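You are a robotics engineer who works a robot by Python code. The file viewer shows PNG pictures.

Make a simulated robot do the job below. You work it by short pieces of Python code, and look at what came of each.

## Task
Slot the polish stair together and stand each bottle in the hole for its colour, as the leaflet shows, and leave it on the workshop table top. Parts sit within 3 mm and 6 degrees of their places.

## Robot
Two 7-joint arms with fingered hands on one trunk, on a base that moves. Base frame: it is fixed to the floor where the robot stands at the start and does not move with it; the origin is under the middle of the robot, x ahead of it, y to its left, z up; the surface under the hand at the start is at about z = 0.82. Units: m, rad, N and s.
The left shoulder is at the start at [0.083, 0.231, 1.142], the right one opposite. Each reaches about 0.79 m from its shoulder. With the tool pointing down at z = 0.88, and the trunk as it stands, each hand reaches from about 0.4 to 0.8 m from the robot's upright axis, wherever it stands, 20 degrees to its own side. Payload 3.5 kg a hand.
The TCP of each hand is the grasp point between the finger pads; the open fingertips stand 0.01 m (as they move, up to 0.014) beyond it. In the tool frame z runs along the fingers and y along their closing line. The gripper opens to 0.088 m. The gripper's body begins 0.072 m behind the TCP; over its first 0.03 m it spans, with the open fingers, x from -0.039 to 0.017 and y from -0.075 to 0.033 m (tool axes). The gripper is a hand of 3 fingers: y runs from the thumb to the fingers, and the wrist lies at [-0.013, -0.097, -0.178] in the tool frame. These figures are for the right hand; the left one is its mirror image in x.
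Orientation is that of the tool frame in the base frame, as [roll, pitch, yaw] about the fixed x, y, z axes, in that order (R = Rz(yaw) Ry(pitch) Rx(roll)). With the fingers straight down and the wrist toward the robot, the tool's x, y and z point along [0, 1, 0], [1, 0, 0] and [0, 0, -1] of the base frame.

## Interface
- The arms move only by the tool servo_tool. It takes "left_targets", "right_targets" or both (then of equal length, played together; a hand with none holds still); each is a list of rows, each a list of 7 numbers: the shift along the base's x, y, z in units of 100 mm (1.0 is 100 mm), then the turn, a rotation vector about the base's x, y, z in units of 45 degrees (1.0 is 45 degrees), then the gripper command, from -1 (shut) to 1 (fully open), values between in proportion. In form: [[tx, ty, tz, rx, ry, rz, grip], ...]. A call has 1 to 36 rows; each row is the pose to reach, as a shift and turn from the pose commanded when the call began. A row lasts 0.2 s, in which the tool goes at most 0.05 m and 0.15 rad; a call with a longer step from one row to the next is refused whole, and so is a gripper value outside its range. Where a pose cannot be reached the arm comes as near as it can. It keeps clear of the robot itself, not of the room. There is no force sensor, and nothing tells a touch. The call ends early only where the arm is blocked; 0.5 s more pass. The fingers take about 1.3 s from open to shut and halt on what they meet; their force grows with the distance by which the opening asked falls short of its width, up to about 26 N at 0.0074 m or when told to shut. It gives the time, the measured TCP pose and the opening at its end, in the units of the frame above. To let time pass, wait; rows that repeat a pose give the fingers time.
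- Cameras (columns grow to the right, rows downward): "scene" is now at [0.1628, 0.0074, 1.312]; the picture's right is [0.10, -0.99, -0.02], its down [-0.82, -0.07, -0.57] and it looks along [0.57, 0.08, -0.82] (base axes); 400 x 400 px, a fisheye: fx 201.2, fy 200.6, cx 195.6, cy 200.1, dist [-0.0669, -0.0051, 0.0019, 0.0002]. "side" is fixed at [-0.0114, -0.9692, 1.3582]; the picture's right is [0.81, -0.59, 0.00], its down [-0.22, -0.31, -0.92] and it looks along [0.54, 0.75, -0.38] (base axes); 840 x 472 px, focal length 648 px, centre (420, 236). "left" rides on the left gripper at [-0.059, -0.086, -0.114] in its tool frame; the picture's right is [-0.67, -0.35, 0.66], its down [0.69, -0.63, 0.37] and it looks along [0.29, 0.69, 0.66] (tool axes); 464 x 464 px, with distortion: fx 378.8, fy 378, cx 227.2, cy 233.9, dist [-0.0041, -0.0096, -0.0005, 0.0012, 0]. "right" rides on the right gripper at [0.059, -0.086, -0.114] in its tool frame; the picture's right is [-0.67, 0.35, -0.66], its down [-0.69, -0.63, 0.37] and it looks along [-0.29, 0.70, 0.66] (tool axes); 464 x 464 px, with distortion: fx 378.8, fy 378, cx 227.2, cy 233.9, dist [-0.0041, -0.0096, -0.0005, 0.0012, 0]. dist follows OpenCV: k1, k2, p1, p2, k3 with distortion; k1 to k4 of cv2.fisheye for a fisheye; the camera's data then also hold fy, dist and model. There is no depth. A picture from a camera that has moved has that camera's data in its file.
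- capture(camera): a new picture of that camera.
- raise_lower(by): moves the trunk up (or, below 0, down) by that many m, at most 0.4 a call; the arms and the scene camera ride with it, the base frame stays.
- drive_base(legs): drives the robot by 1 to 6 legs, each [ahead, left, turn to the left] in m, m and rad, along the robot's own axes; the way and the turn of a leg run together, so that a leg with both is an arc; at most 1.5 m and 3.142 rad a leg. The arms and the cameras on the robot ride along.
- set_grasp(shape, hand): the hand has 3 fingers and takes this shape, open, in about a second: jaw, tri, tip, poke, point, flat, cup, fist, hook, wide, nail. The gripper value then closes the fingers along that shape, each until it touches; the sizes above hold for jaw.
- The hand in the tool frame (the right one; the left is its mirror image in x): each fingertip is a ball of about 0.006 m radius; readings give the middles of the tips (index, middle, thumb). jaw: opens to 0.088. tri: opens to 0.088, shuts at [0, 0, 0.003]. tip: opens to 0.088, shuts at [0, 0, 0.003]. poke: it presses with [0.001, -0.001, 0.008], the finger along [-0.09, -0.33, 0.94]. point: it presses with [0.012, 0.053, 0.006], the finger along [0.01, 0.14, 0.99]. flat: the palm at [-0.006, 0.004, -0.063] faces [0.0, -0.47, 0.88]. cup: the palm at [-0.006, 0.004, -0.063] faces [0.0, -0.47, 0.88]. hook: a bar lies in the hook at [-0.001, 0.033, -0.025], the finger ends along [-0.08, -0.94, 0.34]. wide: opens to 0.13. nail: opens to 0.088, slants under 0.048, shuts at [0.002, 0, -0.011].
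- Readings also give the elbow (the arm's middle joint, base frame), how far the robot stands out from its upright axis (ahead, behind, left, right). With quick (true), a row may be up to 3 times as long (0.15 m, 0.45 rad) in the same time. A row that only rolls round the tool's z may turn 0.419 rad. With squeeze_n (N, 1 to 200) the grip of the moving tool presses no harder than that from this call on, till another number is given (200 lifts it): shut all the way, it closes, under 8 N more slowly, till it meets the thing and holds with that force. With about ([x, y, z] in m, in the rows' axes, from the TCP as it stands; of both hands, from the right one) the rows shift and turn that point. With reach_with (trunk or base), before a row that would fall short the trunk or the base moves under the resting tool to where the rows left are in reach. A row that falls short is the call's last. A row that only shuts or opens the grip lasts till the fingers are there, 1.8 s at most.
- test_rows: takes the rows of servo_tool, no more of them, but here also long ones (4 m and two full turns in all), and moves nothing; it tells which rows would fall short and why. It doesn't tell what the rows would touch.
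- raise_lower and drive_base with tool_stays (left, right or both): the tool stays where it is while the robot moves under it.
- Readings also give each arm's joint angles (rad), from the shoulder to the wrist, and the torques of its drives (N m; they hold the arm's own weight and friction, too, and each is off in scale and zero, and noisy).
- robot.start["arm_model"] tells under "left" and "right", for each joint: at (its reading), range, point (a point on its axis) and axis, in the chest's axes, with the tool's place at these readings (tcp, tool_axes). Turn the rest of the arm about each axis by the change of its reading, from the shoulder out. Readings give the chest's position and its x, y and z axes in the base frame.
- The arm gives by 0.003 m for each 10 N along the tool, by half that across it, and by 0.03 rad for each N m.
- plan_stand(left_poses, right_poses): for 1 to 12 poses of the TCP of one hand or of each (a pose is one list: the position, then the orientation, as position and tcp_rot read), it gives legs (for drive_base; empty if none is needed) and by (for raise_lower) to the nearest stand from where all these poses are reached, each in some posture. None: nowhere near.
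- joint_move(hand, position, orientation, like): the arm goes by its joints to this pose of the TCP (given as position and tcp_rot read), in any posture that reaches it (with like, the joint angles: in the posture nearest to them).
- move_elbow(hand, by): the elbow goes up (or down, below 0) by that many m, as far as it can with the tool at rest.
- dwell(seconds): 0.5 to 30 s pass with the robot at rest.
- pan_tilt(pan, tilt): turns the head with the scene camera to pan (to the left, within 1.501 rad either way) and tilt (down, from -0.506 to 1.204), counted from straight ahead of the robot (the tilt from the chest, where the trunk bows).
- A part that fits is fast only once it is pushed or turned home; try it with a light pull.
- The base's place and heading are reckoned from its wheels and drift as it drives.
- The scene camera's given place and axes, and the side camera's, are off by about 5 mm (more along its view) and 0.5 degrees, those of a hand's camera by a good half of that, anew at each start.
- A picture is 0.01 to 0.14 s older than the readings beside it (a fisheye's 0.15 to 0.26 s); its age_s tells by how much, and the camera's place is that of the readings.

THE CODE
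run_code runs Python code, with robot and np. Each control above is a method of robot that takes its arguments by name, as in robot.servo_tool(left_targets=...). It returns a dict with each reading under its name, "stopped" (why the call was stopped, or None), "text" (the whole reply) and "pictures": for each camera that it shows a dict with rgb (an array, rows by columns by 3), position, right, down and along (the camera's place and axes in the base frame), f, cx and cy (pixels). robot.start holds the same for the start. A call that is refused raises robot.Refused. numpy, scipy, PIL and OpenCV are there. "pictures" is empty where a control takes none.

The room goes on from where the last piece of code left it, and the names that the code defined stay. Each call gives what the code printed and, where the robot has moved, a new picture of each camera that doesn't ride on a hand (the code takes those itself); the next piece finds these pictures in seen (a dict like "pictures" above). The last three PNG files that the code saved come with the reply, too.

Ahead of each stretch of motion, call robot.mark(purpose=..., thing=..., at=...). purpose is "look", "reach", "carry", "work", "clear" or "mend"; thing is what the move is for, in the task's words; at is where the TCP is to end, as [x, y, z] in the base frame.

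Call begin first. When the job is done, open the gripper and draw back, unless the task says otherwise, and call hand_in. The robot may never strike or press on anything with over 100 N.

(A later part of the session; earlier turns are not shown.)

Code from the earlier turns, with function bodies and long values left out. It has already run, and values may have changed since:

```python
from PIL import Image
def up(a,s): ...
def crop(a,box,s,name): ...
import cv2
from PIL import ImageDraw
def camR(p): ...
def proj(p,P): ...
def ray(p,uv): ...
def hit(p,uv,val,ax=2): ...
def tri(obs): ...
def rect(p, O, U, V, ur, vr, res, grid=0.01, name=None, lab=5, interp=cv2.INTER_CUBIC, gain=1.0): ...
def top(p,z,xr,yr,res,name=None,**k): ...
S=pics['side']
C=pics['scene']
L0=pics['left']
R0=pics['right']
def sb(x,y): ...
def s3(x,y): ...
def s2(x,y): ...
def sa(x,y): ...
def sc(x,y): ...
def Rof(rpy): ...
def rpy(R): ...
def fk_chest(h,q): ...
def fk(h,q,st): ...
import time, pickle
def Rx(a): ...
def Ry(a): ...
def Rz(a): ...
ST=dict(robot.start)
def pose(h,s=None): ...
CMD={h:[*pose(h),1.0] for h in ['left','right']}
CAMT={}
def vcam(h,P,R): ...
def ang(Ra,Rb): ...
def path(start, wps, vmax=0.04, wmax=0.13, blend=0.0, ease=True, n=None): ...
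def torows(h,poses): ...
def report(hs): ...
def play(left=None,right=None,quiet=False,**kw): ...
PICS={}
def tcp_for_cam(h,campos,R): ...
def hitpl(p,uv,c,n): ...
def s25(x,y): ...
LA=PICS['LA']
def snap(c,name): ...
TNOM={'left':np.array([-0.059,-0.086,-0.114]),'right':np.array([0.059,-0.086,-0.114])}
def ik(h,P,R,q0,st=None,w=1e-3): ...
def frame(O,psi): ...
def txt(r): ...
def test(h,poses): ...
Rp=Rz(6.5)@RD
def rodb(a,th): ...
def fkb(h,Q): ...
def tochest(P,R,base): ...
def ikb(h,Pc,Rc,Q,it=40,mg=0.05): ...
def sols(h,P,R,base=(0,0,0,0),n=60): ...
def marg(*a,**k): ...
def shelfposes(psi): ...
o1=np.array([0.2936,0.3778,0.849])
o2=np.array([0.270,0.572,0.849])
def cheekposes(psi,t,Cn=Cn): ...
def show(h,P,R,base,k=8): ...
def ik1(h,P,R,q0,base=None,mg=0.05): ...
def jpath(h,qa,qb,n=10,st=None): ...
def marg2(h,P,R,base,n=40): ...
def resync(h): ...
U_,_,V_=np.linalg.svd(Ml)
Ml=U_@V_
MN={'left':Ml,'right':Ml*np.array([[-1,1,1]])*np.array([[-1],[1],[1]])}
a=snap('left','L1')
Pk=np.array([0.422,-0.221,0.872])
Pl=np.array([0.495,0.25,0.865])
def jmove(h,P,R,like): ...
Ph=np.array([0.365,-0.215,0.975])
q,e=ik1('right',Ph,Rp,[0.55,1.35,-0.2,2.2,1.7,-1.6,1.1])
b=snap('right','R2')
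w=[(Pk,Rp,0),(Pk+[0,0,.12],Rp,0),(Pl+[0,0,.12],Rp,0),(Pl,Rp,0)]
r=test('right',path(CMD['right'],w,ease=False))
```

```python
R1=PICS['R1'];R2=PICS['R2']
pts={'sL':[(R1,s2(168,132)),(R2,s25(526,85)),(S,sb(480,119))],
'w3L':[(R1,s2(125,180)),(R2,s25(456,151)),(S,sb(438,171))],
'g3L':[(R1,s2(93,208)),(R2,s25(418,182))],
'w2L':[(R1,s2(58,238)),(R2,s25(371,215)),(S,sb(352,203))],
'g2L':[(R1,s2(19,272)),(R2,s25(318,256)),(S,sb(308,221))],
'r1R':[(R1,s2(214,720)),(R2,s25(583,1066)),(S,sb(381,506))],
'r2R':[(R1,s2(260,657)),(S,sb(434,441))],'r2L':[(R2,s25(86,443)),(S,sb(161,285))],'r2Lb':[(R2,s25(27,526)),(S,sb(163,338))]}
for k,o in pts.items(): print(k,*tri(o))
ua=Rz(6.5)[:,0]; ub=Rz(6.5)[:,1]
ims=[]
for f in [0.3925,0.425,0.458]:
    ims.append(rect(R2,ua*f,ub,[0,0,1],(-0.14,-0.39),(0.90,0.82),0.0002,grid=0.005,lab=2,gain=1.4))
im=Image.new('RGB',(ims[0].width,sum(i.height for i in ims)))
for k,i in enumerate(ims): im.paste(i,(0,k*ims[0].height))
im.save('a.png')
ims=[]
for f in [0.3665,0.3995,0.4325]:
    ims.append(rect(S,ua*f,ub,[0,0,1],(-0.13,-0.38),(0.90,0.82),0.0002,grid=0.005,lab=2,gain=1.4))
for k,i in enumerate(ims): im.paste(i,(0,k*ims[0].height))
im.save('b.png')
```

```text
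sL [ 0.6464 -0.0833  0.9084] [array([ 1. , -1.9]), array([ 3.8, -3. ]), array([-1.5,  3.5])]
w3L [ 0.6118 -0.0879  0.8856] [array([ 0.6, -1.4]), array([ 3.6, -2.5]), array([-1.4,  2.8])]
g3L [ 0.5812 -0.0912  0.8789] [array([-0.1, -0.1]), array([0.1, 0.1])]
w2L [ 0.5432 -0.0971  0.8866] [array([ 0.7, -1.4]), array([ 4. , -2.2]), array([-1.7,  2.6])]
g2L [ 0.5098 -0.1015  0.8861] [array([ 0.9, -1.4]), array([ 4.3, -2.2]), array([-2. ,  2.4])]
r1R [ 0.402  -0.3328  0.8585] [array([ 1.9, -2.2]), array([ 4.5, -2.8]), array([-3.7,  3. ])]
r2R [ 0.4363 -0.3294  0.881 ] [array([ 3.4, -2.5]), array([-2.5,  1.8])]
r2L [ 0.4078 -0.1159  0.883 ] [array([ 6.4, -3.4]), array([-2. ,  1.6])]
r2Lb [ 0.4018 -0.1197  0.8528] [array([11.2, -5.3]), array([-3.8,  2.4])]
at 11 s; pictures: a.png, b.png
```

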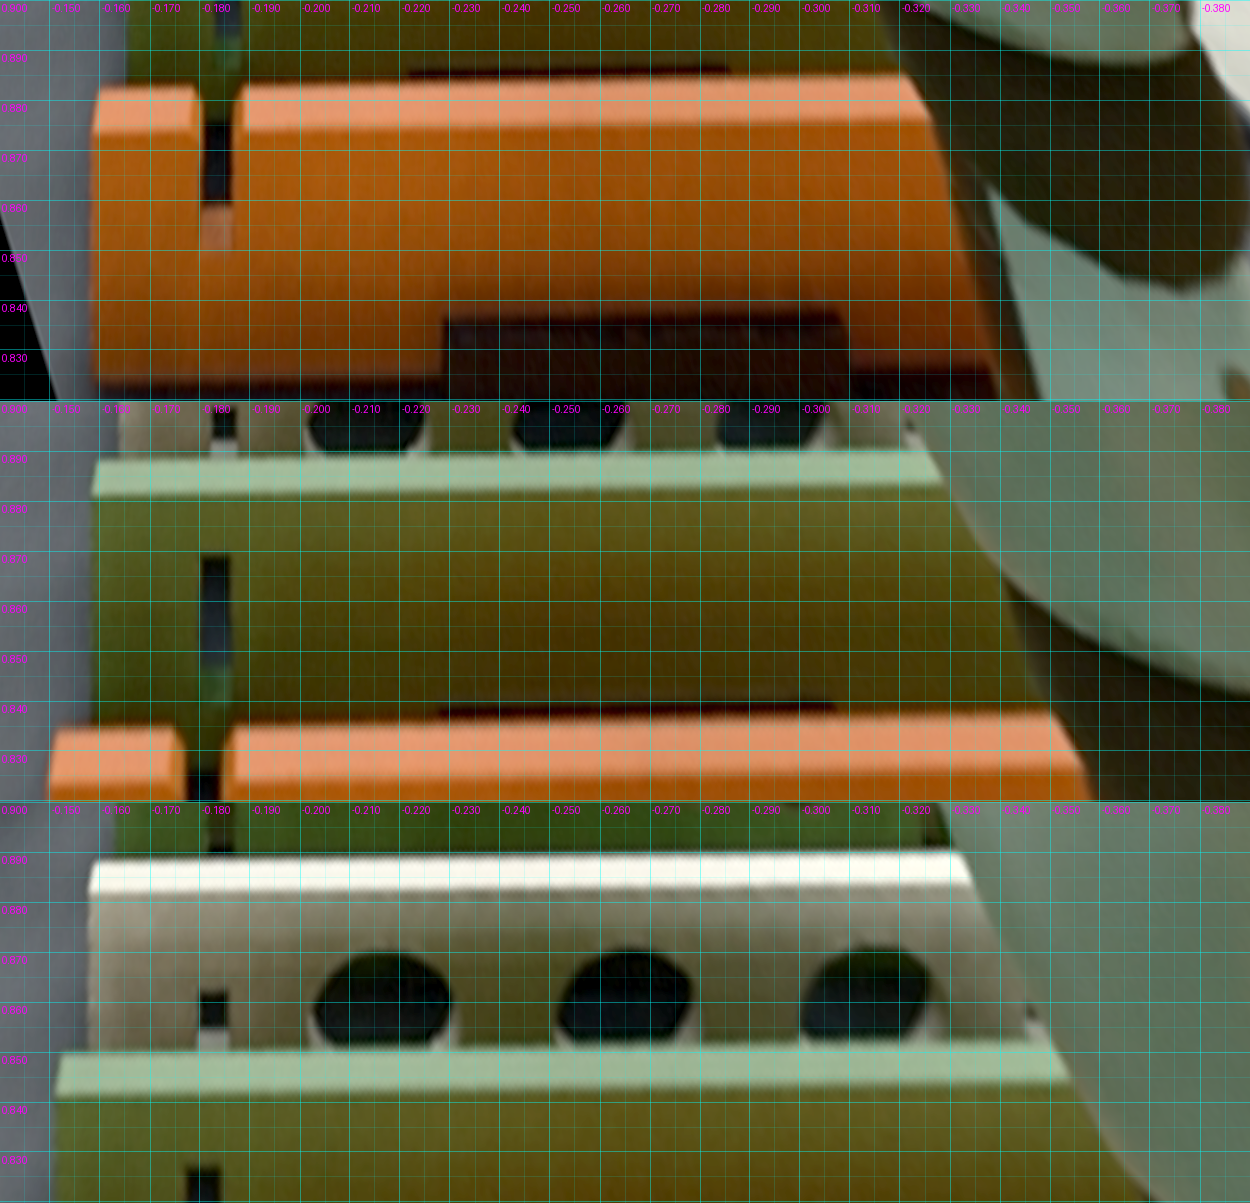

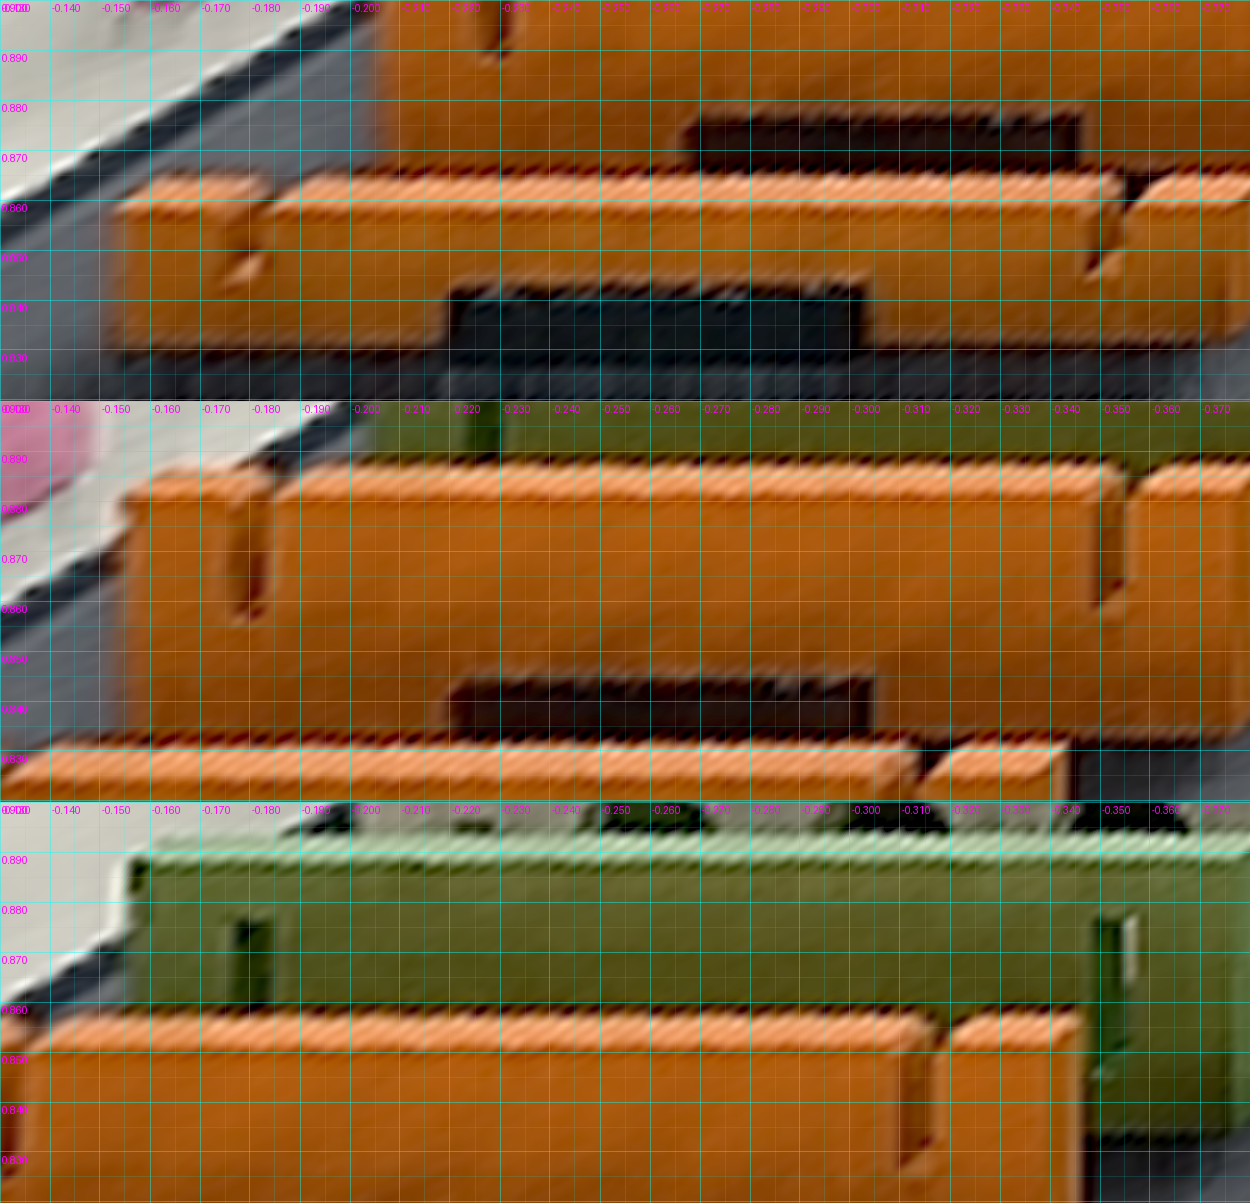

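```python
src=r'''
from scipy.ndimage import map_coordinates, gaussian_filter
PV={}; PR={}
def addp(n,v,s):
    PV[n]=np.array(v,float).reshape(-1).copy(); PR[n]=(PV[n].copy(),np.broadcast_to(np.array(s,float),PV[n].shape).copy())
def rv(v): return cv2.Rodrigues(np.asarray(v,float))[0]
def D(k,V=None): return (V or PV)['d:'+k][0]
def rectl(x0,x1,y0,y1): return [(x0,y0),(x1,y0),(x1,y1),(x0,y1)]
def shape(kind,V):
    d=lambda k: V['d:'+k][0]
    L=d('L')/2; Sx=d('S')/2; w=d('sw')/2; c=0.002; ch=0.003
    if kind in('railB','railF'):
        H=d('HB') if kind=='railB' else d('HF'); m=H/2
        o=[(-L,0),(L,0),(L,H)]
        for s in (Sx,-Sx): o+=[(s+w+c,H),(s+w,H-ch),(s+w,m),(s-w,m),(s-w,H-ch),(s-w-c,H)]
        return [o+[(-L,H)]]
    if kind=='green':
        W=d('W'); g=d('gs')/2
        return [rectl(-L,L,0,W)]+[rectl(s-w,s+w,W/2-g,W/2+g) for s in (Sx,-Sx)]
    if kind=='white':
        W=d('W'); g=d('ws')/2; r=d('hr'); th=np.arange(16)*np.pi/8
        return [rectl(-L,L,0,W)]+[rectl(s-w,s+w,W/2-g,W/2+g) for s in (Sx,-Sx)]+[list(zip(k*d('hp')+r*np.cos(th),W/2+r*np.sin(th))) for k in (-1,0,1)]
    if kind=='sign':
        H=d('HS'); m=d('sd'); o=[(-L,0)]
        for s in (-Sx,Sx): o+=[(s-w-c,0),(s-w,ch),(s-w,m),(s+w,m),(s+w,ch),(s+w+c,0)]
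        return [o+[(L,0),(L,H),(-L,H)]]
    if kind=='cheek':
        A=d('A'); st=d('st'); ri=d('ri'); h0=d('h0'); ph=d('ph'); pw=d('pw')/2; tw=d('tw')/2; tb=d('tb'); Ht=d('Ht'); o=[(0,0)]
        for s,m in ((d('a1'),d('HF')/2),(d('a2'),d('HB')/2)): o+=[(s-w-c,0),(s-w,ch),(s-w,m),(s+w,m),(s+w,ch),(s+w+c,0)]
        s=d('a3'); m=Ht-d('cd')
        o+=[(A,0),(A,Ht),(s+w+c,Ht),(s+w,Ht-ch),(s+w,m),(s-w,m),(s-w,Ht-ch),(s-w-c,Ht),(3*st,Ht)]
        for k in (2,1,0):
            h=h0+k*ri; x=(k+.5)*st
            o+=[((k+1)*st,h),(x+pw,h),(x+pw,h+ph),(x+tw,h+ph),(x+tw,h+ph+tb),(x-tw,h+ph+tb),(x-tw,h+ph),(x-pw,h+ph),(x-pw,h),(k*st,h)]
        return [o]
    if kind=='holder': return [rectl(-0.041,0.041,-0.003,0.0125)]
def thick(kind,V): return 0.020 if kind=='holder' else V['d:t'][0]
_EC={}
def verts(kind,V):
    lp=shape(kind,V); v=np.array([p for l in lp for p in l],float); t=thick(kind,V)/2
    return np.r_[np.c_[v,np.full(len(v),t)],np.c_[v,np.full(len(v),-t)]],lp
def edges(kind):
    if kind not in _EC:
        lp=shape(kind,PV); n=sum(map(len,lp)); E=[]; k=0
        for l in lp:
            for i in range(len(l)):
                a,b=k+i,k+(i+1)%len(l); E+=[(a,b),(a+n,b+n)]
                if len(l)!=16 or kind!='white': E.append((a,a+n))
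            k+=len(l)
        _EC[kind]=np.array(E)
    return _EC[kind]
def inpoly(lp,q):
    ins=np.zeros(len(q),bool)
    for l in lp:
        a=np.array(l); b=np.roll(a,-1,0)
        c=((a[:,1]>q[:,1:2])!=(b[:,1]>q[:,1:2]))&(q[:,0:1]<(b[:,0]-a[:,0])*(q[:,1:2]-a[:,1])/(b[:,1]-a[:,1]+1e-15)+a[:,0])
        ins^=(c.sum(1)%2).astype(bool)
    return ins
# placements: name -> (kind, fn(V,pic)->(t,R), deps)
PL={}; SCN={}; MASK={}; OBS={}
def cam(name,V=None):
    V=V or PV; p=PICS[name]; M=p.setdefault('M',camR(p)); c=V['cam:'+p['cam']]+V['pic:'+name]
    pos=p['position']+M.T@c[:3]; M=rv(c[3:])@M
    ep=p.get('ep')
    if ep and p['cam']!='side':
        e=V[ep]; Re=rv([0,0,e[2]]); pos=Re@(pos-[.45,0,0])+[.45+e[0],e[1],0]; M=M@Re.T
    q={k:p[k] for k in('f','fy','cx','cy','dist','model','rgb') if k in p}; q.update(position=pos,right=M[0],down=M[1],along=M[2]); return q
def camdeps(name):
    p=PICS[name]; return ['cam:'+p['cam'],'pic:'+name]+([p['ep']] if p.get('ep') else [])
def wverts(pl,name,V):
    kind,fn,_=PL[pl]; t,R=fn(V,name); return verts(kind,V)[0]@R.T+t
def occluded(X,Cp,name):
    occ=np.zeros(len(X),bool); d=Cp-X; d/=np.linalg.norm(d,axis=1,keepdims=True)
    for pl in SCN[name]:
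        kind,fn,_=PL[pl]; t,R=fn(PV,name); lp=shape(kind,PV); h=thick(kind,PV)/2-0.00015
        x=(X-t)@R; e=d@R; ez=np.where(abs(e[:,2])<1e-6,1e-6,e[:,2])
        s1=(h-x[:,2])/ez; s2=(-h-x[:,2])/ez; lo=np.maximum(np.minimum(s1,s2),0.0007); hi=np.minimum(np.maximum(s1,s2),0.3)
        i=np.where((hi>lo)&~occ)[0]
        for f in np.linspace(0,1,6):
            if len(i): occ[i]|=inpoly(lp,(x[i]+e[i]*(lo[i]+(hi[i]-lo[i])*f)[:,None])[:,:2])
    return occ
def samples(name,pl,step=4.0):
    c=cam(name); W=wverts(pl,name,PV); E=edges(PL[pl][0]); uv=proj(c,W); I=[];Sx=[]
    front=((W-c['position'])@c['along'])>0.02
    for k,(a,b) in enumerate(E):
        ln=np.linalg.norm(uv[a]-uv[b])
        if ln<4.5 or not(front[a] and front[b]): continue
        ln=min(ln,900); n=max(1,int(round((ln-4)/step))); s=(2+(np.arange(n)+.5)/n*(ln-4))/ln; I+=[k]*n; Sx+=list(s)
    if not I: return None
    I=np.array(I); s=np.array(Sx)[:,None]; A,B=W[E[I,0]],W[E[I,1]]; X=A+(B-A)*s
    u=proj(c,X); tg=proj(c,X+(B-A)*0.01)-u; tg/=np.linalg.norm(tg,axis=1,keepdims=True)+1e-12
    H,Wd=c['rgb'].shape[:2]; ok=(u[:,0]>4)&(u[:,1]>4)&(u[:,0]<Wd-5)&(u[:,1]<H-5)
    m=MASK.get(name)
    if m is not None: ok[ok]&=~m[u[ok,1].round().astype(int),u[ok,0].round().astype(int)]
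    ok[ok]&=~occluded(X[ok],c['position'],name)
    return dict(a=E[I,0][ok],b=E[I,1][ok],s=s[ok],u=u[ok],tg=tg[ok],I=I[ok])
def measure(name,pls=None,r=2.5,thr=3.0,step=4.0):
    p=PICS[name]
    if 'lin' not in p: p['lin']=gaussian_filter(255*(p['rgb']/255.)**1.5,(0.5,0.5,0))
    allS={pl:samples(name,pl,step) for pl in SCN[name] if PL[pl][0]!='holder'}
    allS={k:v for k,v in allS.items() if v is not None and len(v['u'])}
    if not allS: return
    U=np.concatenate([v['u'] for v in allS.values()]); TG=np.concatenate([v['tg'] for v in allS.values()])
    for pl,sm in allS.items():
        if pls and pl not in pls: continue
        u,tg=sm['u'],sm['tg']; nr=np.c_[-tg[:,1],tg[:,0]]; o=np.arange(-r-1,r+1.01,0.25)
        Q=u[:,None,None]+nr[:,None,None]*o[None,:,None,None]+tg[:,None,None]*np.array([-1,0,1.])[None,None,:,None]
        pr=np.stack([map_coordinates(p['lin'][...,c],[Q[...,1],Q[...,0]],order=1,mode='nearest') for c in range(3)],-1).mean(2)
        g=np.linalg.norm(pr[:,4:]-pr[:,:-4],axis=-1); oo=o[2:-2]
        pk=(g[:,1:-1]>=g[:,:-2])&(g[:,1:-1]>g[:,2:]); sc=np.where(pk,np.sqrt(g[:,1:-1])*np.exp(-(oo[1:-1]/r)**2),0); j=sc.argmax(1)+1; ar=np.arange(len(u))
        g0,g1,g2=g[ar,j-1],g[ar,j],g[ar,j+1]; off=oo[j]+0.25*0.5*(g0-g2)/np.minimum(g0-2*g1+g2,-1e-6)
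        dU=U[None]-u[:,None]; dn=abs((dU*nr[:,None]).sum(-1)); dt=abs((dU*tg[:,None]).sum(-1))
        near=((dt<step*0.7)&(dn>0.3)&(dn<2.6)&(abs(tg@TG.T)>0.9)).any(1)
        ok=(sc.max(1)>0)&(g1>thr); w=np.minimum(1,g1/12)*np.where(near,0.3,1)
        cnt=np.bincount(sm['I'][ok],minlength=sm['I'].max()+1)[sm['I']]; w=w/np.sqrt(np.maximum(1,cnt/6))
        OBS[(name,pl)]=dict(a=sm['a'][ok],b=sm['b'][ok],s=sm['s'][ok],m=(u+nr*off[:,None])[ok],n=nr[ok],w=w[ok]/0.4)
PTS={}   # key -> (picname, fn(V)->X, deps, uv, sigma)
def blockres(key,V):
    if key in PTS:
        name,fn,_,uv,sg=PTS[key]; return ((proj(cam(name,V),fn(V))-uv)/sg).ravel()
    name,pl=key; o=OBS[key]; W=wverts(pl,name,V); X=W[o['a']]+(W[o['b']]-W[o['a']])*o['s']
    return ((proj(cam(name,V),X)-o['m'])*o['n']).sum(1)*o['w']
def blockdeps(key):
    if key in PTS: return camdeps(PTS[key][0])+PTS[key][2]
    name,pl=key; dp=PL[pl][2]; dp=dp(name) if callable(dp) else dp
    return list(dict.fromkeys(camdeps(name)+dp+[k for k in PV if k[:2]=='d:' and k[2:] in KD[PL[pl][0]]]))
KD={'railB':'L S sw t HB'.split(),'railF':'L S sw t HF'.split(),'green':'L S sw t W gs'.split(),'white':'L S sw t W ws hr hp'.split(),'sign':'L S sw t HS sd'.split(),'cheek':'sw t A st ri h0 ph pw tw tb Ht a1 a2 a3 cd HF HB'.split()}
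COV={}
def solve(keys,free=None,it=3,c=1.5):
    keys=[k for k in keys if k in PTS or (k in OBS and len(OBS[k]['w']))]
    names=list(dict.fromkeys(n for k in keys for n in blockdeps(k) if free is None or free(n)))
    ix={};N=0
    for n in names: ix[n]=N; N+=len(PV[n])
    for _ in range(it):
        H=np.zeros((N,N)); g=np.zeros(N)
        for n in names:
            m,s=PR[n]; i=np.arange(ix[n],ix[n]+len(m)); H[i,i]+=1/s**2; g[i]+=(PV[n]-m)/s**2
        for k in keys:
            r=blockres(k,PV); cols=[];J=[]
            for n in dict.fromkeys(blockdeps(k)):
                if n not in ix: continue
                for j in range(len(PV[n])):
                    PV[n][j]+=1e-5; J.append((blockres(k,PV)-r)/1e-5); PV[n][j]-=1e-5; cols.append(ix[n]+j)
            if not cols: continue
            J=np.array(J); w=1/(1+(r/(c if k not in PTS else 4))**2); H[np.ix_(cols,cols)]+=(J*w)@J.T; g[cols]+=(J*w)@r
        dx=-np.linalg.solve(H,g)
        for n in names: PV[n]+=dx[ix[n]:ix[n]+len(PV[n])]
    sd=np.sqrt(np.diag(np.linalg.inv(H)))
    for n in names: COV[n]=sd[ix[n]:ix[n]+len(PV[n])]
def stats(names):
    for name in names:
        ks=[k for k in OBS if k[0]==name and len(OBS[k]['w'])]
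        if ks:
            r=np.concatenate([blockres(k,PV)/OBS[k]['w'] for k in ks]); print(name,'n',len(r),'med px %.2f'%np.median(abs(r)),'in1 %.2f'%np.mean(abs(r)<1),'pic mm',(PV['pic:'+name][:3]*1e3).round(2),'deg',np.degrees(PV['pic:'+name][3:]).round(2))
def overlay(name,fn=None,s=2.5,box=None,pls=None,gain=1.0):
    a=PICS[name]['rgb']; box=box or (0,0,a.shape[1],a.shape[0])
    if gain!=1: a=(255*(a/255.)**(1/gain)).astype(np.uint8)
    im=Image.fromarray(a).crop(box); im=im.resize((int(im.width*s),int(im.height*s)),Image.BICUBIC); d=ImageDraw.Draw(im)
    for pl in pls or SCN[name]:
        if PL[pl][0]=='holder': continue
        sm=samples(name,pl,step=max(1.0,5/s))
        if sm is None: continue
        for u in sm['u']:
            x,y=(u-box[:2]+.5)*s-.5; d.ellipse([x-.7,y-.7,x+.7,y+.7],fill=(0,255,255))
    if fn: im.save(fn)
    return im
def polymask(polys,s=2.5,shape=(464,464),grow=2):
    m=np.zeros(shape,np.uint8)
    for p in polys: cv2.fillPoly(m,[np.round(np.array(p)/s).astype(np.int32)],1)
    return cv2.dilate(m,np.ones((2*grow+1,2*grow+1),np.uint8)).astype(bool)
def reg(name,camn,scene,ep=None,mask=None):
    p=PICS[name]; p['cam']=camn; p['ep']=ep; SCN[name]=list(scene); MASK[name]=mask
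    if 'pic:'+name not in PV: addp('pic:'+name,np.zeros(6),[1e-5]*6 if camn=='side' else [0.0004]*3+[0.0008]*3)
'''
exec(src)
for c_ in ['left','right']: addp('cam:'+c_,np.zeros(6),[.003]*3+[.005]*3)
addp('cam:scene',np.zeros(6),[.005,.005,.008]+[.009]*3); addp('cam:side',np.zeros(6),[.007,.007,.012]+[.01]*3)
addp('ep0',np.zeros(3),[.004,.004,.006])
for k,(v,s) in dict(L=(.22,.003),S=(.17,.003),sw=(.0065,.0005),t=(.006,.0005),HB=(.05,.002),HF=(.028,.002),W=(.056,.002),gs=(.031,.002),ws=(.016,.002),hr=(.0155,.001),hp=(.05,.002),HS=(.08,.003),sd=(.012,.003),
   A=(.21,.003),st=(.06,.001),ri=(.036,.001),h0=(.04,.001),ph=(.0235,.001),pw=(.03,.001),tw=(.015,.001),tb=(.01,.001),Ht=(.17,.003),a1=(.03,.001),a2=(.16,.003),a3=(.1945,.003),cd=(.012,.001)).items(): addp('d:'+k,[v],s)
RU=np.array([[0,1,0],[0,0,1],[1,0,0.]]).T   # plate upright: length along y, height along z
addp('rack',[0.3945,-0.2225,0.826,np.radians(6.5)],[.01,.01,.006,.03]); addp('pitch',[0.0335],.002)
RK=['railF','railB','g1','w1','g2','w2','g3','w3','sign']; KIND=dict(zip(RK,['railF','railB']+['green','white']*3+['sign']))
def rackfn(i,n):
    def f(V,name=None):
        r=V['rack']; Rr=rv([0,0,r[3]]); e=V['rk:'+n] if n else np.zeros(4)
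        return r[:3]+Rr@[i*V['pitch'][0]+e[0],e[1],0],Rr@rv([0,0,e[2]])@rv([0,e[3],0])@RU
    return f
for i,n in enumerate(RK):
    addp('rk:'+n,np.zeros(4),[.0005,.001,.004,.01]); PL['rk:'+n]=(KIND[n],rackfn(i,n),['rack','pitch','rk:'+n]); PL['ho:'+n]=('holder',rackfn(i,None),[])
PV['rack'][0]=0.3915
addp('zc',[0.849],.005)
def chfn(n):
    def f(V,name=None): e=V[n]; return np.array([e[0],e[1],V['zc'][0]]),rv([0,0,e[2]])
    return f
for n,o in (('tr:c1',o1),('tr:c2',o2)): addp(n,[o[0],o[1],np.radians(6.87)],[.01,.01,.03]); PL[n]=('cheek',chfn(n),[n,'zc'])
RACK=['rk:'+n for n in RK]+['ho:'+n for n in RK]; TRAY=['tr:c1','tr:c2']
MRO=polymask([[(570,550),(620,500),(800,425),(870,393),(1000,410),(1160,480),(1160,1160),(1090,1050),(965,835),(710,962),(640,992),(510,1088),(455,1082),(380,1132),(320,1125),(315,1060),(430,920),(545,880),(600,810),(630,740),(720,640),(830,580),(700,605),(640,635),(612,605),(620,580),(585,585)]])
MLO=MRO[:,::-1].copy(); MLO=np.roll(MLO,-9,1); MLO[:,-9:]=False
ML=polymask([[(0,440),(130,385),(230,372),(290,400),(430,448),(560,540),(545,578),(508,578),(510,615),(480,630),(400,595),(290,560),(340,610),(470,720),(520,820),(575,885),(700,938),(760,1015),(830,1080),(828,1160),(760,1160),(680,1105),(630,1118),(595,1080),(500,1020),(420,1005),(115,845),(0,1030)]])
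MLO=ML|MLO
reg('L0','left',RACK,'ep0',MLO); reg('R0','right',RACK,'ep0',MRO); reg('LA','left',TRAY,'ep0',MLO); reg('LB','left',TRAY,'ep0',MLO)
reg('L1','left',TRAY,None,MLO); reg('R1','right',RACK,None,MRO); reg('R2','right',RACK,None,MRO); reg('S2','side',RACK+TRAY); reg('C2','scene',RACK+TRAY); reg('C1','scene',RACK+TRAY,'ep0')
def vpt(key,name,pl,loc,uv,sg=1.0):
    def fn(V):
        t,R=PL[pl][1](V,name); return t+R@np.array(loc(V) if callable(loc) else loc,float)
    dp=PL[pl][2]; dp=dp(name) if callable(dp) else dp
    PTS[key]=(name,fn,dp,np.array(uv),sg)
def cor(side,H): return lambda V:(side*D('L',V)/2,D(H,V),-.003)
man=[('R1','sign',1,'HS',s2(168,132)),('R2','sign',1,'HS',s25(526,85)),('S2','sign',1,'HS',sb(479,120)),('R1','w3',1,'W',s2(125,180)),('R2','w3',1,'W',s25(456,151)),('R1','g2',1,'W',s2(19,272)),('R2','g2',1,'W',s25(318,256)),('S2','g2',1,'W',sb(307,222)),
('R1','railF',-1,'HF',s2(214,720)),('R2','railF',-1,'HF',s25(583,1066)),('S2','railF',-1,'HF',sb(381,506)),('R1','railB',-1,'HB',s2(260,657)),('S2','railB',-1,'HB',sb(434,441)),('R2','railB',1,'HB',s25(86,443)),('S2','railB',1,'HB',sb(161,285)),
('R1','sign',-1,'HS',s2(419,364)),('S2','sign',-1,'HS',sb(759,234)),('R0','sign',-1,'HS',s2(251,295)),('L0','sign',1,'HS',s2(758,320)),('R0','w1',-1,'W',s2(82,512)),('L0','w3',1,'W',s2(826,371)),('R1','w1',-1,'W',s2(313,557)),
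('C1','railF',1,'HF',s3(765,720)),('C1','sign',-1,'HS',s3(908,464)),('C1','railF',-1,'HF',s3(970,700))]
for i,(nm,pl,sd,H,uv) in enumerate(man): vpt('m%d'%i,nm,'rk:'+pl,cor(sd,H),uv)
man2=[('LA','c1',(0,0),s25(1134,430)),('LA','c1',(.21,0),s25(646,38)),('LA','c1',(.21,.17),s25(364,405)),('LB','c1',(.21,.17),s25(994,701)),('LB','c2',(.21,0),s25(953,766)),('LA','c2',(0,0),s25(677,855)),('L1','c2',(0,0),s2(642,402)),('L1','c2',(.21,0),s2(332,110)),('L1','c1',(.21,.17),s2(369,58)),('S2','c1',(.21,0),sa(745,860)),('S2','c1',(0,0),sa(215,998)),('S2','c2',(.21,0),sa(500,738)),('C1','c1',(.21,0),sc(635,692)),('C1','c1',(0,0),sc(528,1098))]
for i,(nm,pl,l,uv) in enumerate(man2): vpt('n%d'%i,nm,'tr:'+pl,(*l,.003),uv)
solve(list(PTS),free=lambda n:n[:3]!='rk:' and n[:2]!='d:',it=5)
print({k:blockres(k,PV).round(1).tolist() for k in PTS})
for k in ['cam:left','cam:right','cam:side','cam:scene','ep0','rack','pitch','zc','tr:c1','tr:c2']: print(k,PV[k],COV[k])
overlay('R2','a.png'); overlay('S2','b.png',s=3,box=(130,150,560,400))
```

```text
{'m0': [-0.5, 0.2], 'm1': [0.8, 0.5], 'm2': [0.4, 0.1], 'm3': [-1.1, 0.7], 'm4': [0.2, 1.1], 'm5': [-1.3, 0.1], 'm6': [0.1, 0.8], 'm7': [0.5, -0.8], 'm8': [0.1, 0.1], 'm9': [0.0, -0.5], 'm10': [-0.8, 0.7], 'm11': [0.5, -0.0], 'm12': [-0.2, -0.1], 'm13': [-0.7, -0.8], 'm14': [0.5, -0.4], 'm15': [1.1, -1.1], 'm16': [0.3, -0.1], 'm17': [1.9, -0.6], 'm18': [0.5, 0.4], 'm19': [-0.6, -0.1], 'm20': [-0.0, 0.3], 'm21': [0.6, -0.6], 'm22': [1.2, -0.1], 'm23': [-0.4, 0.0], 'm24': [-0.5, -0.3], 'n0': [-0.2, -0.6], 'n1': [0.4, 0.8], 'n2': [0.9, 0.6], 'n3': [-0.7, -0.7], 'n4': [-0.1, -0.8], 'n5': [-0.4, 0.9], 'n6': [0.6, -0.6], 'n7': [-0.5, 0.3], 'n8': [-0.3, -0.2], 'n9': [-0.6, 0.1], 'n10': [-0.0, -0.1], 'n11': [-0.1, 0.7], 'n12': [0.1, 0.5], 'n13': [-0.3, -0.4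]}
cam:left [0.0004 0.0023 0.0063 0.0053 0.0008 0.0045] [0.0023 0.0022 0.0015 0.0042 0.0043 0.0034]
cam:right [ 0.0008 -0.0022 -0.0005 -0.0013 -0.0035  0.0021] [0.002  0.0021 0.0021 0.0036 0.0031 0.0033]
cam:side [-0.0011 -0.0012 -0.0107  0.0072  0.0001  0.0034] [0.0043 0.0044 0.0053 0.0037 0.0035 0.0043]
cam:scene [ 0.0032 -0.0033  0.0028 -0.0026 -0.001   0.0062] [0.0038 0.0035 0.0032 0.0064 0.0056 0.0041]
ep0 [-0.0004  0.0017  0.0006] [0.001  0.0008 0.0018]
rack [ 0.3935 -0.2253  0.8254  0.1254] [0.0021 0.002  0.002  0.0041]
pitch [0.0344] [0.0002]
zc [0.8407] [0.0017]
tr:c1 [0.2923 0.3826 0.1295] [0.002  0.0022 0.0047]
tr:c2 [0.2662 0.5805 0.132 ] [0.0021 0.0021 0.0053]
at 11 s; pictures: a.png, b.png
```

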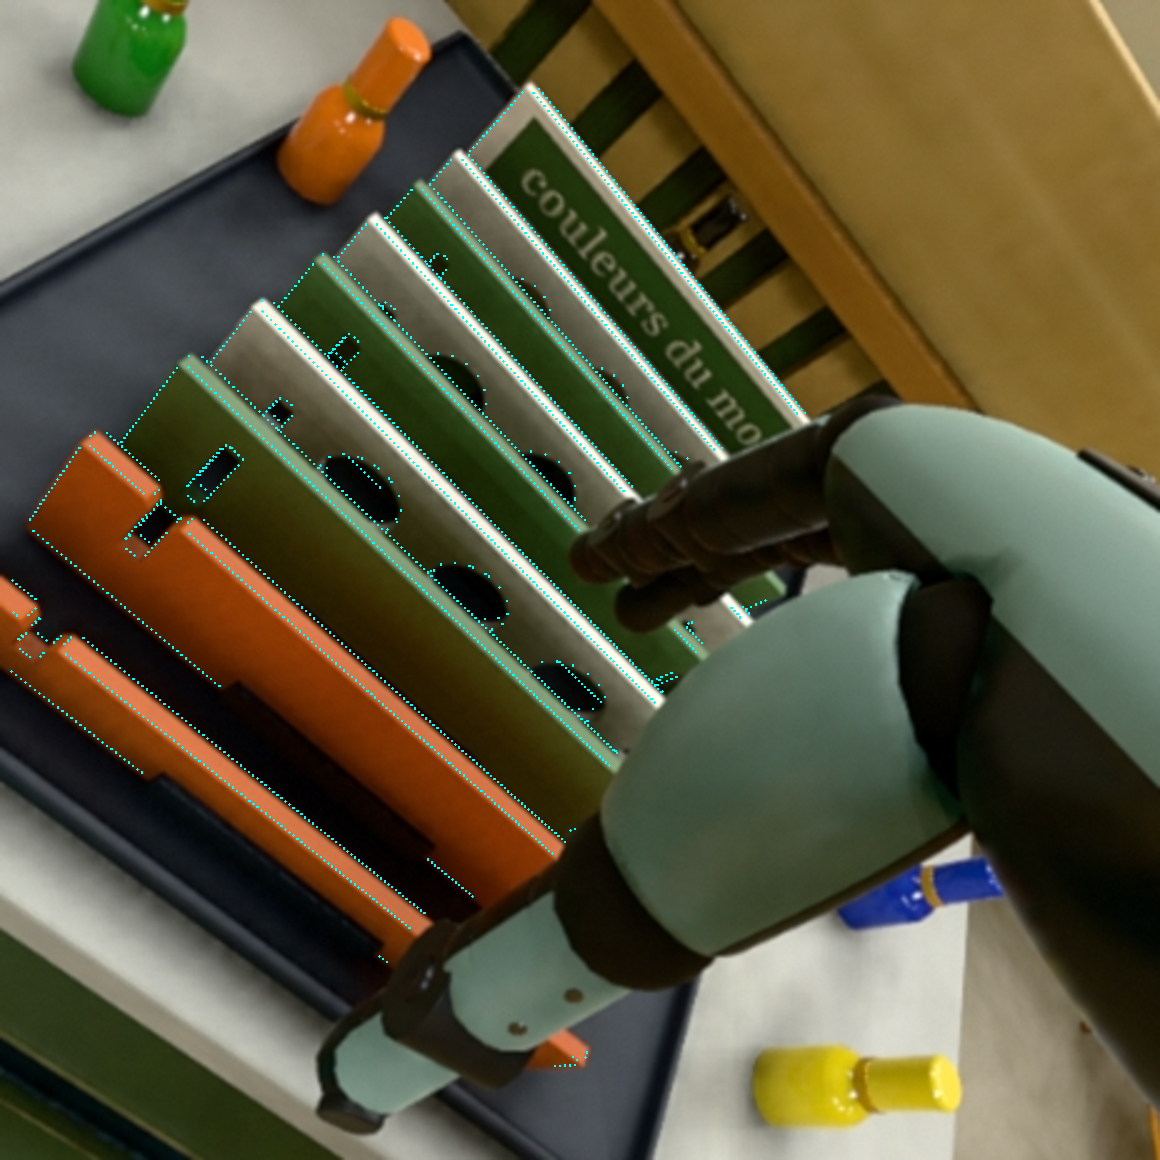

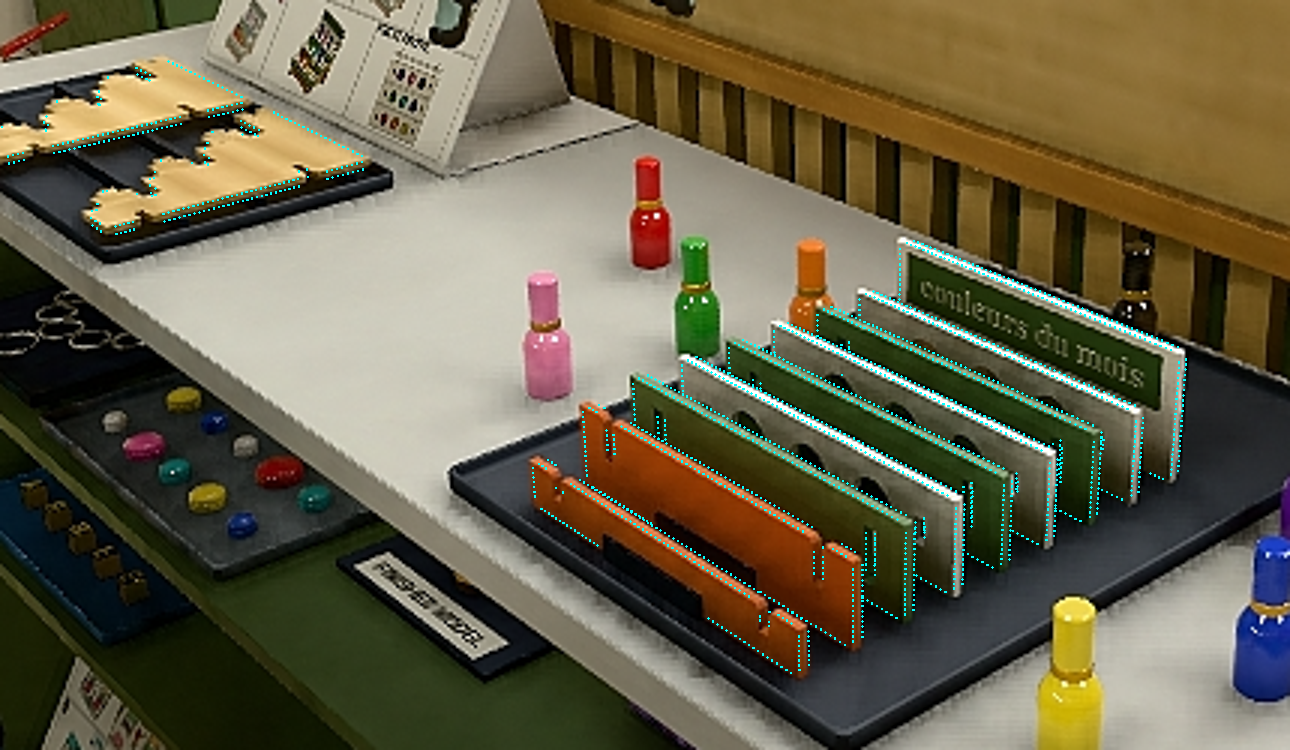

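```python
def refine(names,free=None,rs=(2.5,2,1.5),pls=None,extra=(),it=2):
    for r in rs:
        for n in names: measure(n,pls=pls,r=r)
        solve([k for k in OBS if k[0] in names and (pls is None or k[1] in pls)]+list(extra),free=free,it=it)
    stats(names)
def pdims(): print({k[2:]:(round(PV[k][0]*1e3,2),round(COV.get(k,[0])[0]*1e3,2)) for k in PV if k[:2]=='d:'})
def pp(*ks):
    for k in ks: print(k,PV[k],'+-',COV.get(k))
t=time.time()
CAL=['L0','R0','LA','LB','L1','R1','R2','S2']
refine(CAL,rs=(2.5,2,1.5,1.5))
pdims(); pp('cam:left','cam:right','cam:side','ep0','rack','pitch','zc','tr:c1','tr:c2',*['rk:'+n for n in RK]); print(time.time()-t)
def toolof(name):
    p=PICS[name]; h=p['cam']; R=camR(p).T@MN[h]; return p['position']-R@TNOM[h],R
def tips(name,tp,fn=None,s=4,box=None):
    P,R=toolof(name); c=cam(name); a=PICS[name]['rgb']; a=(255*(a/255.)**(1/1.8)).astype(np.uint8)
    box=box or (100,180,380,464); im=Image.fromarray(a).crop(box); im=im.resize((im.width*s,im.height*s),Image.BICUBIC); d=ImageDraw.Draw(im)
    for t_ in tp:
        X=P+R@t_; v=X-c['position']; v/=np.linalg.norm(v); e1=np.cross(v,[0,0,1.]); e1/=np.linalg.norm(e1); e2=np.cross(v,e1)
        for th in np.arange(40)*np.pi/20:
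            x,y=(proj(c,X+.006*(np.cos(th)*e1+np.sin(th)*e2))-box[:2]+.5)*s-.5; d.ellipse([x-1,y-1,x+1,y+1],fill=(0,255,255))
    if fn: im.save(fn)
tips('R2',ST['right_fingertips'],'a.png'); tips('L1',ST['left_fingertips'],'b.png'); overlay('LA','c.png')
```

```text
L0 n 119 med px 0.18 in1 0.76 pic mm [ 0.25  0.36 -0.09] deg [ 0.03 -0.02 -0.02]
R0 n 459 med px 0.09 in1 0.98 pic mm [ 0.02 -0.43  0.31] deg [-0.03 -0.02 -0.02]
LA n 357 med px 0.08 in1 0.89 pic mm [0.4  0.32 0.21] deg [ 0.03 -0.02 -0.02]
LB n 165 med px 0.07 in1 0.99 pic mm [-0.24 -0.43  0.06] deg [-0.04  0.02 -0.02]
L1 n 374 med px 0.13 in1 0.93 pic mm [-0.44 -0.2  -0.06] deg [-0.    0.02  0.06]
R1 n 1008 med px 0.08 in1 0.99 pic mm [ 0.12  0.04 -0.64] deg [-0.01  0.01  0.01]
R2 n 1063 med px 0.09 in1 1.00 pic mm [-0.06  0.34  0.33] deg [0.04 0.01 0.02]
S2 n 808 med px 0.12 in1 0.99 pic mm [ 0. -0. -0.] deg [0. 0. 0.]
{'L': (np.float64(220.52), np.float64(0.56)), 'S': (np.float64(170.46), np.float64(0.44)), 'sw': (np.float64(6.85), np.float64(0.07)), 't': (np.float64(5.77), np.float64(0.05)), 'HB': (np.float64(49.72), np.float64(0.28)), 'HF': (np.float64(27.69), np.float64(0.28)), 'W': (np.float64(55.94), np.float64(0.24)), 'gs': (np.float64(31.25), np.float64(0.43)), 'ws': (np.float64(15.41), np.float64(0.33)), 'hr': (np.float64(15.77), np.float64(0.08)), 'hp': (np.float64(50.12), np.float64(0.17)), 'HS': (np.float64(80.1), np.float64(0.41)), 'sd': (np.float64(13.13), np.float64(2.2)), 'A': (np.float64(209.85), np.float64(0.57)), 'st': (np.float64(60.0), np.float64(0.16)), 'ri': (np.float64(35.94), np.float64(0.12)), 'h0': (np.float64(39.92), np.float64(0.16)), 'ph': (np.float64(23.22), np.float64(0.13)), 'pw': (np.float64(30.14), np.float64(0.12)), 'tw': (np.float64(14.15), np.float64(0.16)), 'tb': (np.float64(10.03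), np.float64(0.11)), 'Ht': (np.float64(170.0), np.float64(0.49)), 'a1': (np.float64(30.04), np.float64(0.14)), 'a2': (np.float64(159.92), np.float64(0.44)), 'a3': (np.float64(194.97), np.float64(0.56)), 'cd': (np.float64(12.55), np.float64(0.26))}
cam:left [-0.0011  0.0031  0.0069  0.0092 -0.0037  0.0042] +- [0.0017 0.0013 0.0009 0.0019 0.0016 0.0019]
cam:right [ 0.0045 -0.0031 -0.0003 -0.0027  0.0017  0.004 ] +- [0.0014 0.0017 0.0015 0.0017 0.0015 0.0014]
cam:side [ 0.0071 -0.0037 -0.0051  0.0088  0.0066  0.0048] +- [0.0026 0.0023 0.003  0.0014 0.0017 0.0014]
ep0 [0.0001 0.0018 0.0004] +- [0.0005 0.0006 0.0008]
rack [ 0.3943 -0.2263  0.8271  0.1305] +- [0.0014 0.0018 0.0017 0.0023]
pitch [0.0341] +- [0.0001]
zc [0.8414] +- [0.0013]
tr:c1 [0.2909 0.3846 0.1295] +- [0.001  0.0018 0.0023]
tr:c2 [0.2651 0.5832 0.1296] +- [0.001  0.0018 0.0023]
rk:railF [-0.     -0.      0.0001  0.0031] +- [0.0003 0.0004 0.0015 0.0052]
rk:railB [ 0.     -0.      0.0001  0.0029] +- [0.0003 0.0004 0.0014 0.0038]
rk:g1 [-0.     -0.     -0.0001  0.0003] +- [0.0003 0.0004 0.0015 0.0046]
rk:w1 [ 0.0001  0.      0.0002 -0.0042] +- [0.0002 0.0003 0.0015 0.0036]
rk:g2 [-0.0001 -0.0001  0.0001 -0.0001] +- [0.0003 0.0003 0.0016 0.005 ]
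rk:w2 [ 0.0001  0.     -0.0002 -0.0034] +- [0.0002 0.0003 0.0016 0.0044]
rk:g3 [-0.0003  0.     -0.0001  0.0021] +- [0.0003 0.0004 0.0018 0.0057]
rk:w3 [-0.0001  0.     -0.0011 -0.0001] +- [0.0003 0.0004 0.0018 0.0054]
rk:sign [ 0.0002  0.      0.001  -0.0066] +- [0.0004 0.0004 0.002  0.0055]
14.761234760284424
at 11 s; pictures: a.png, b.png, c.png
```

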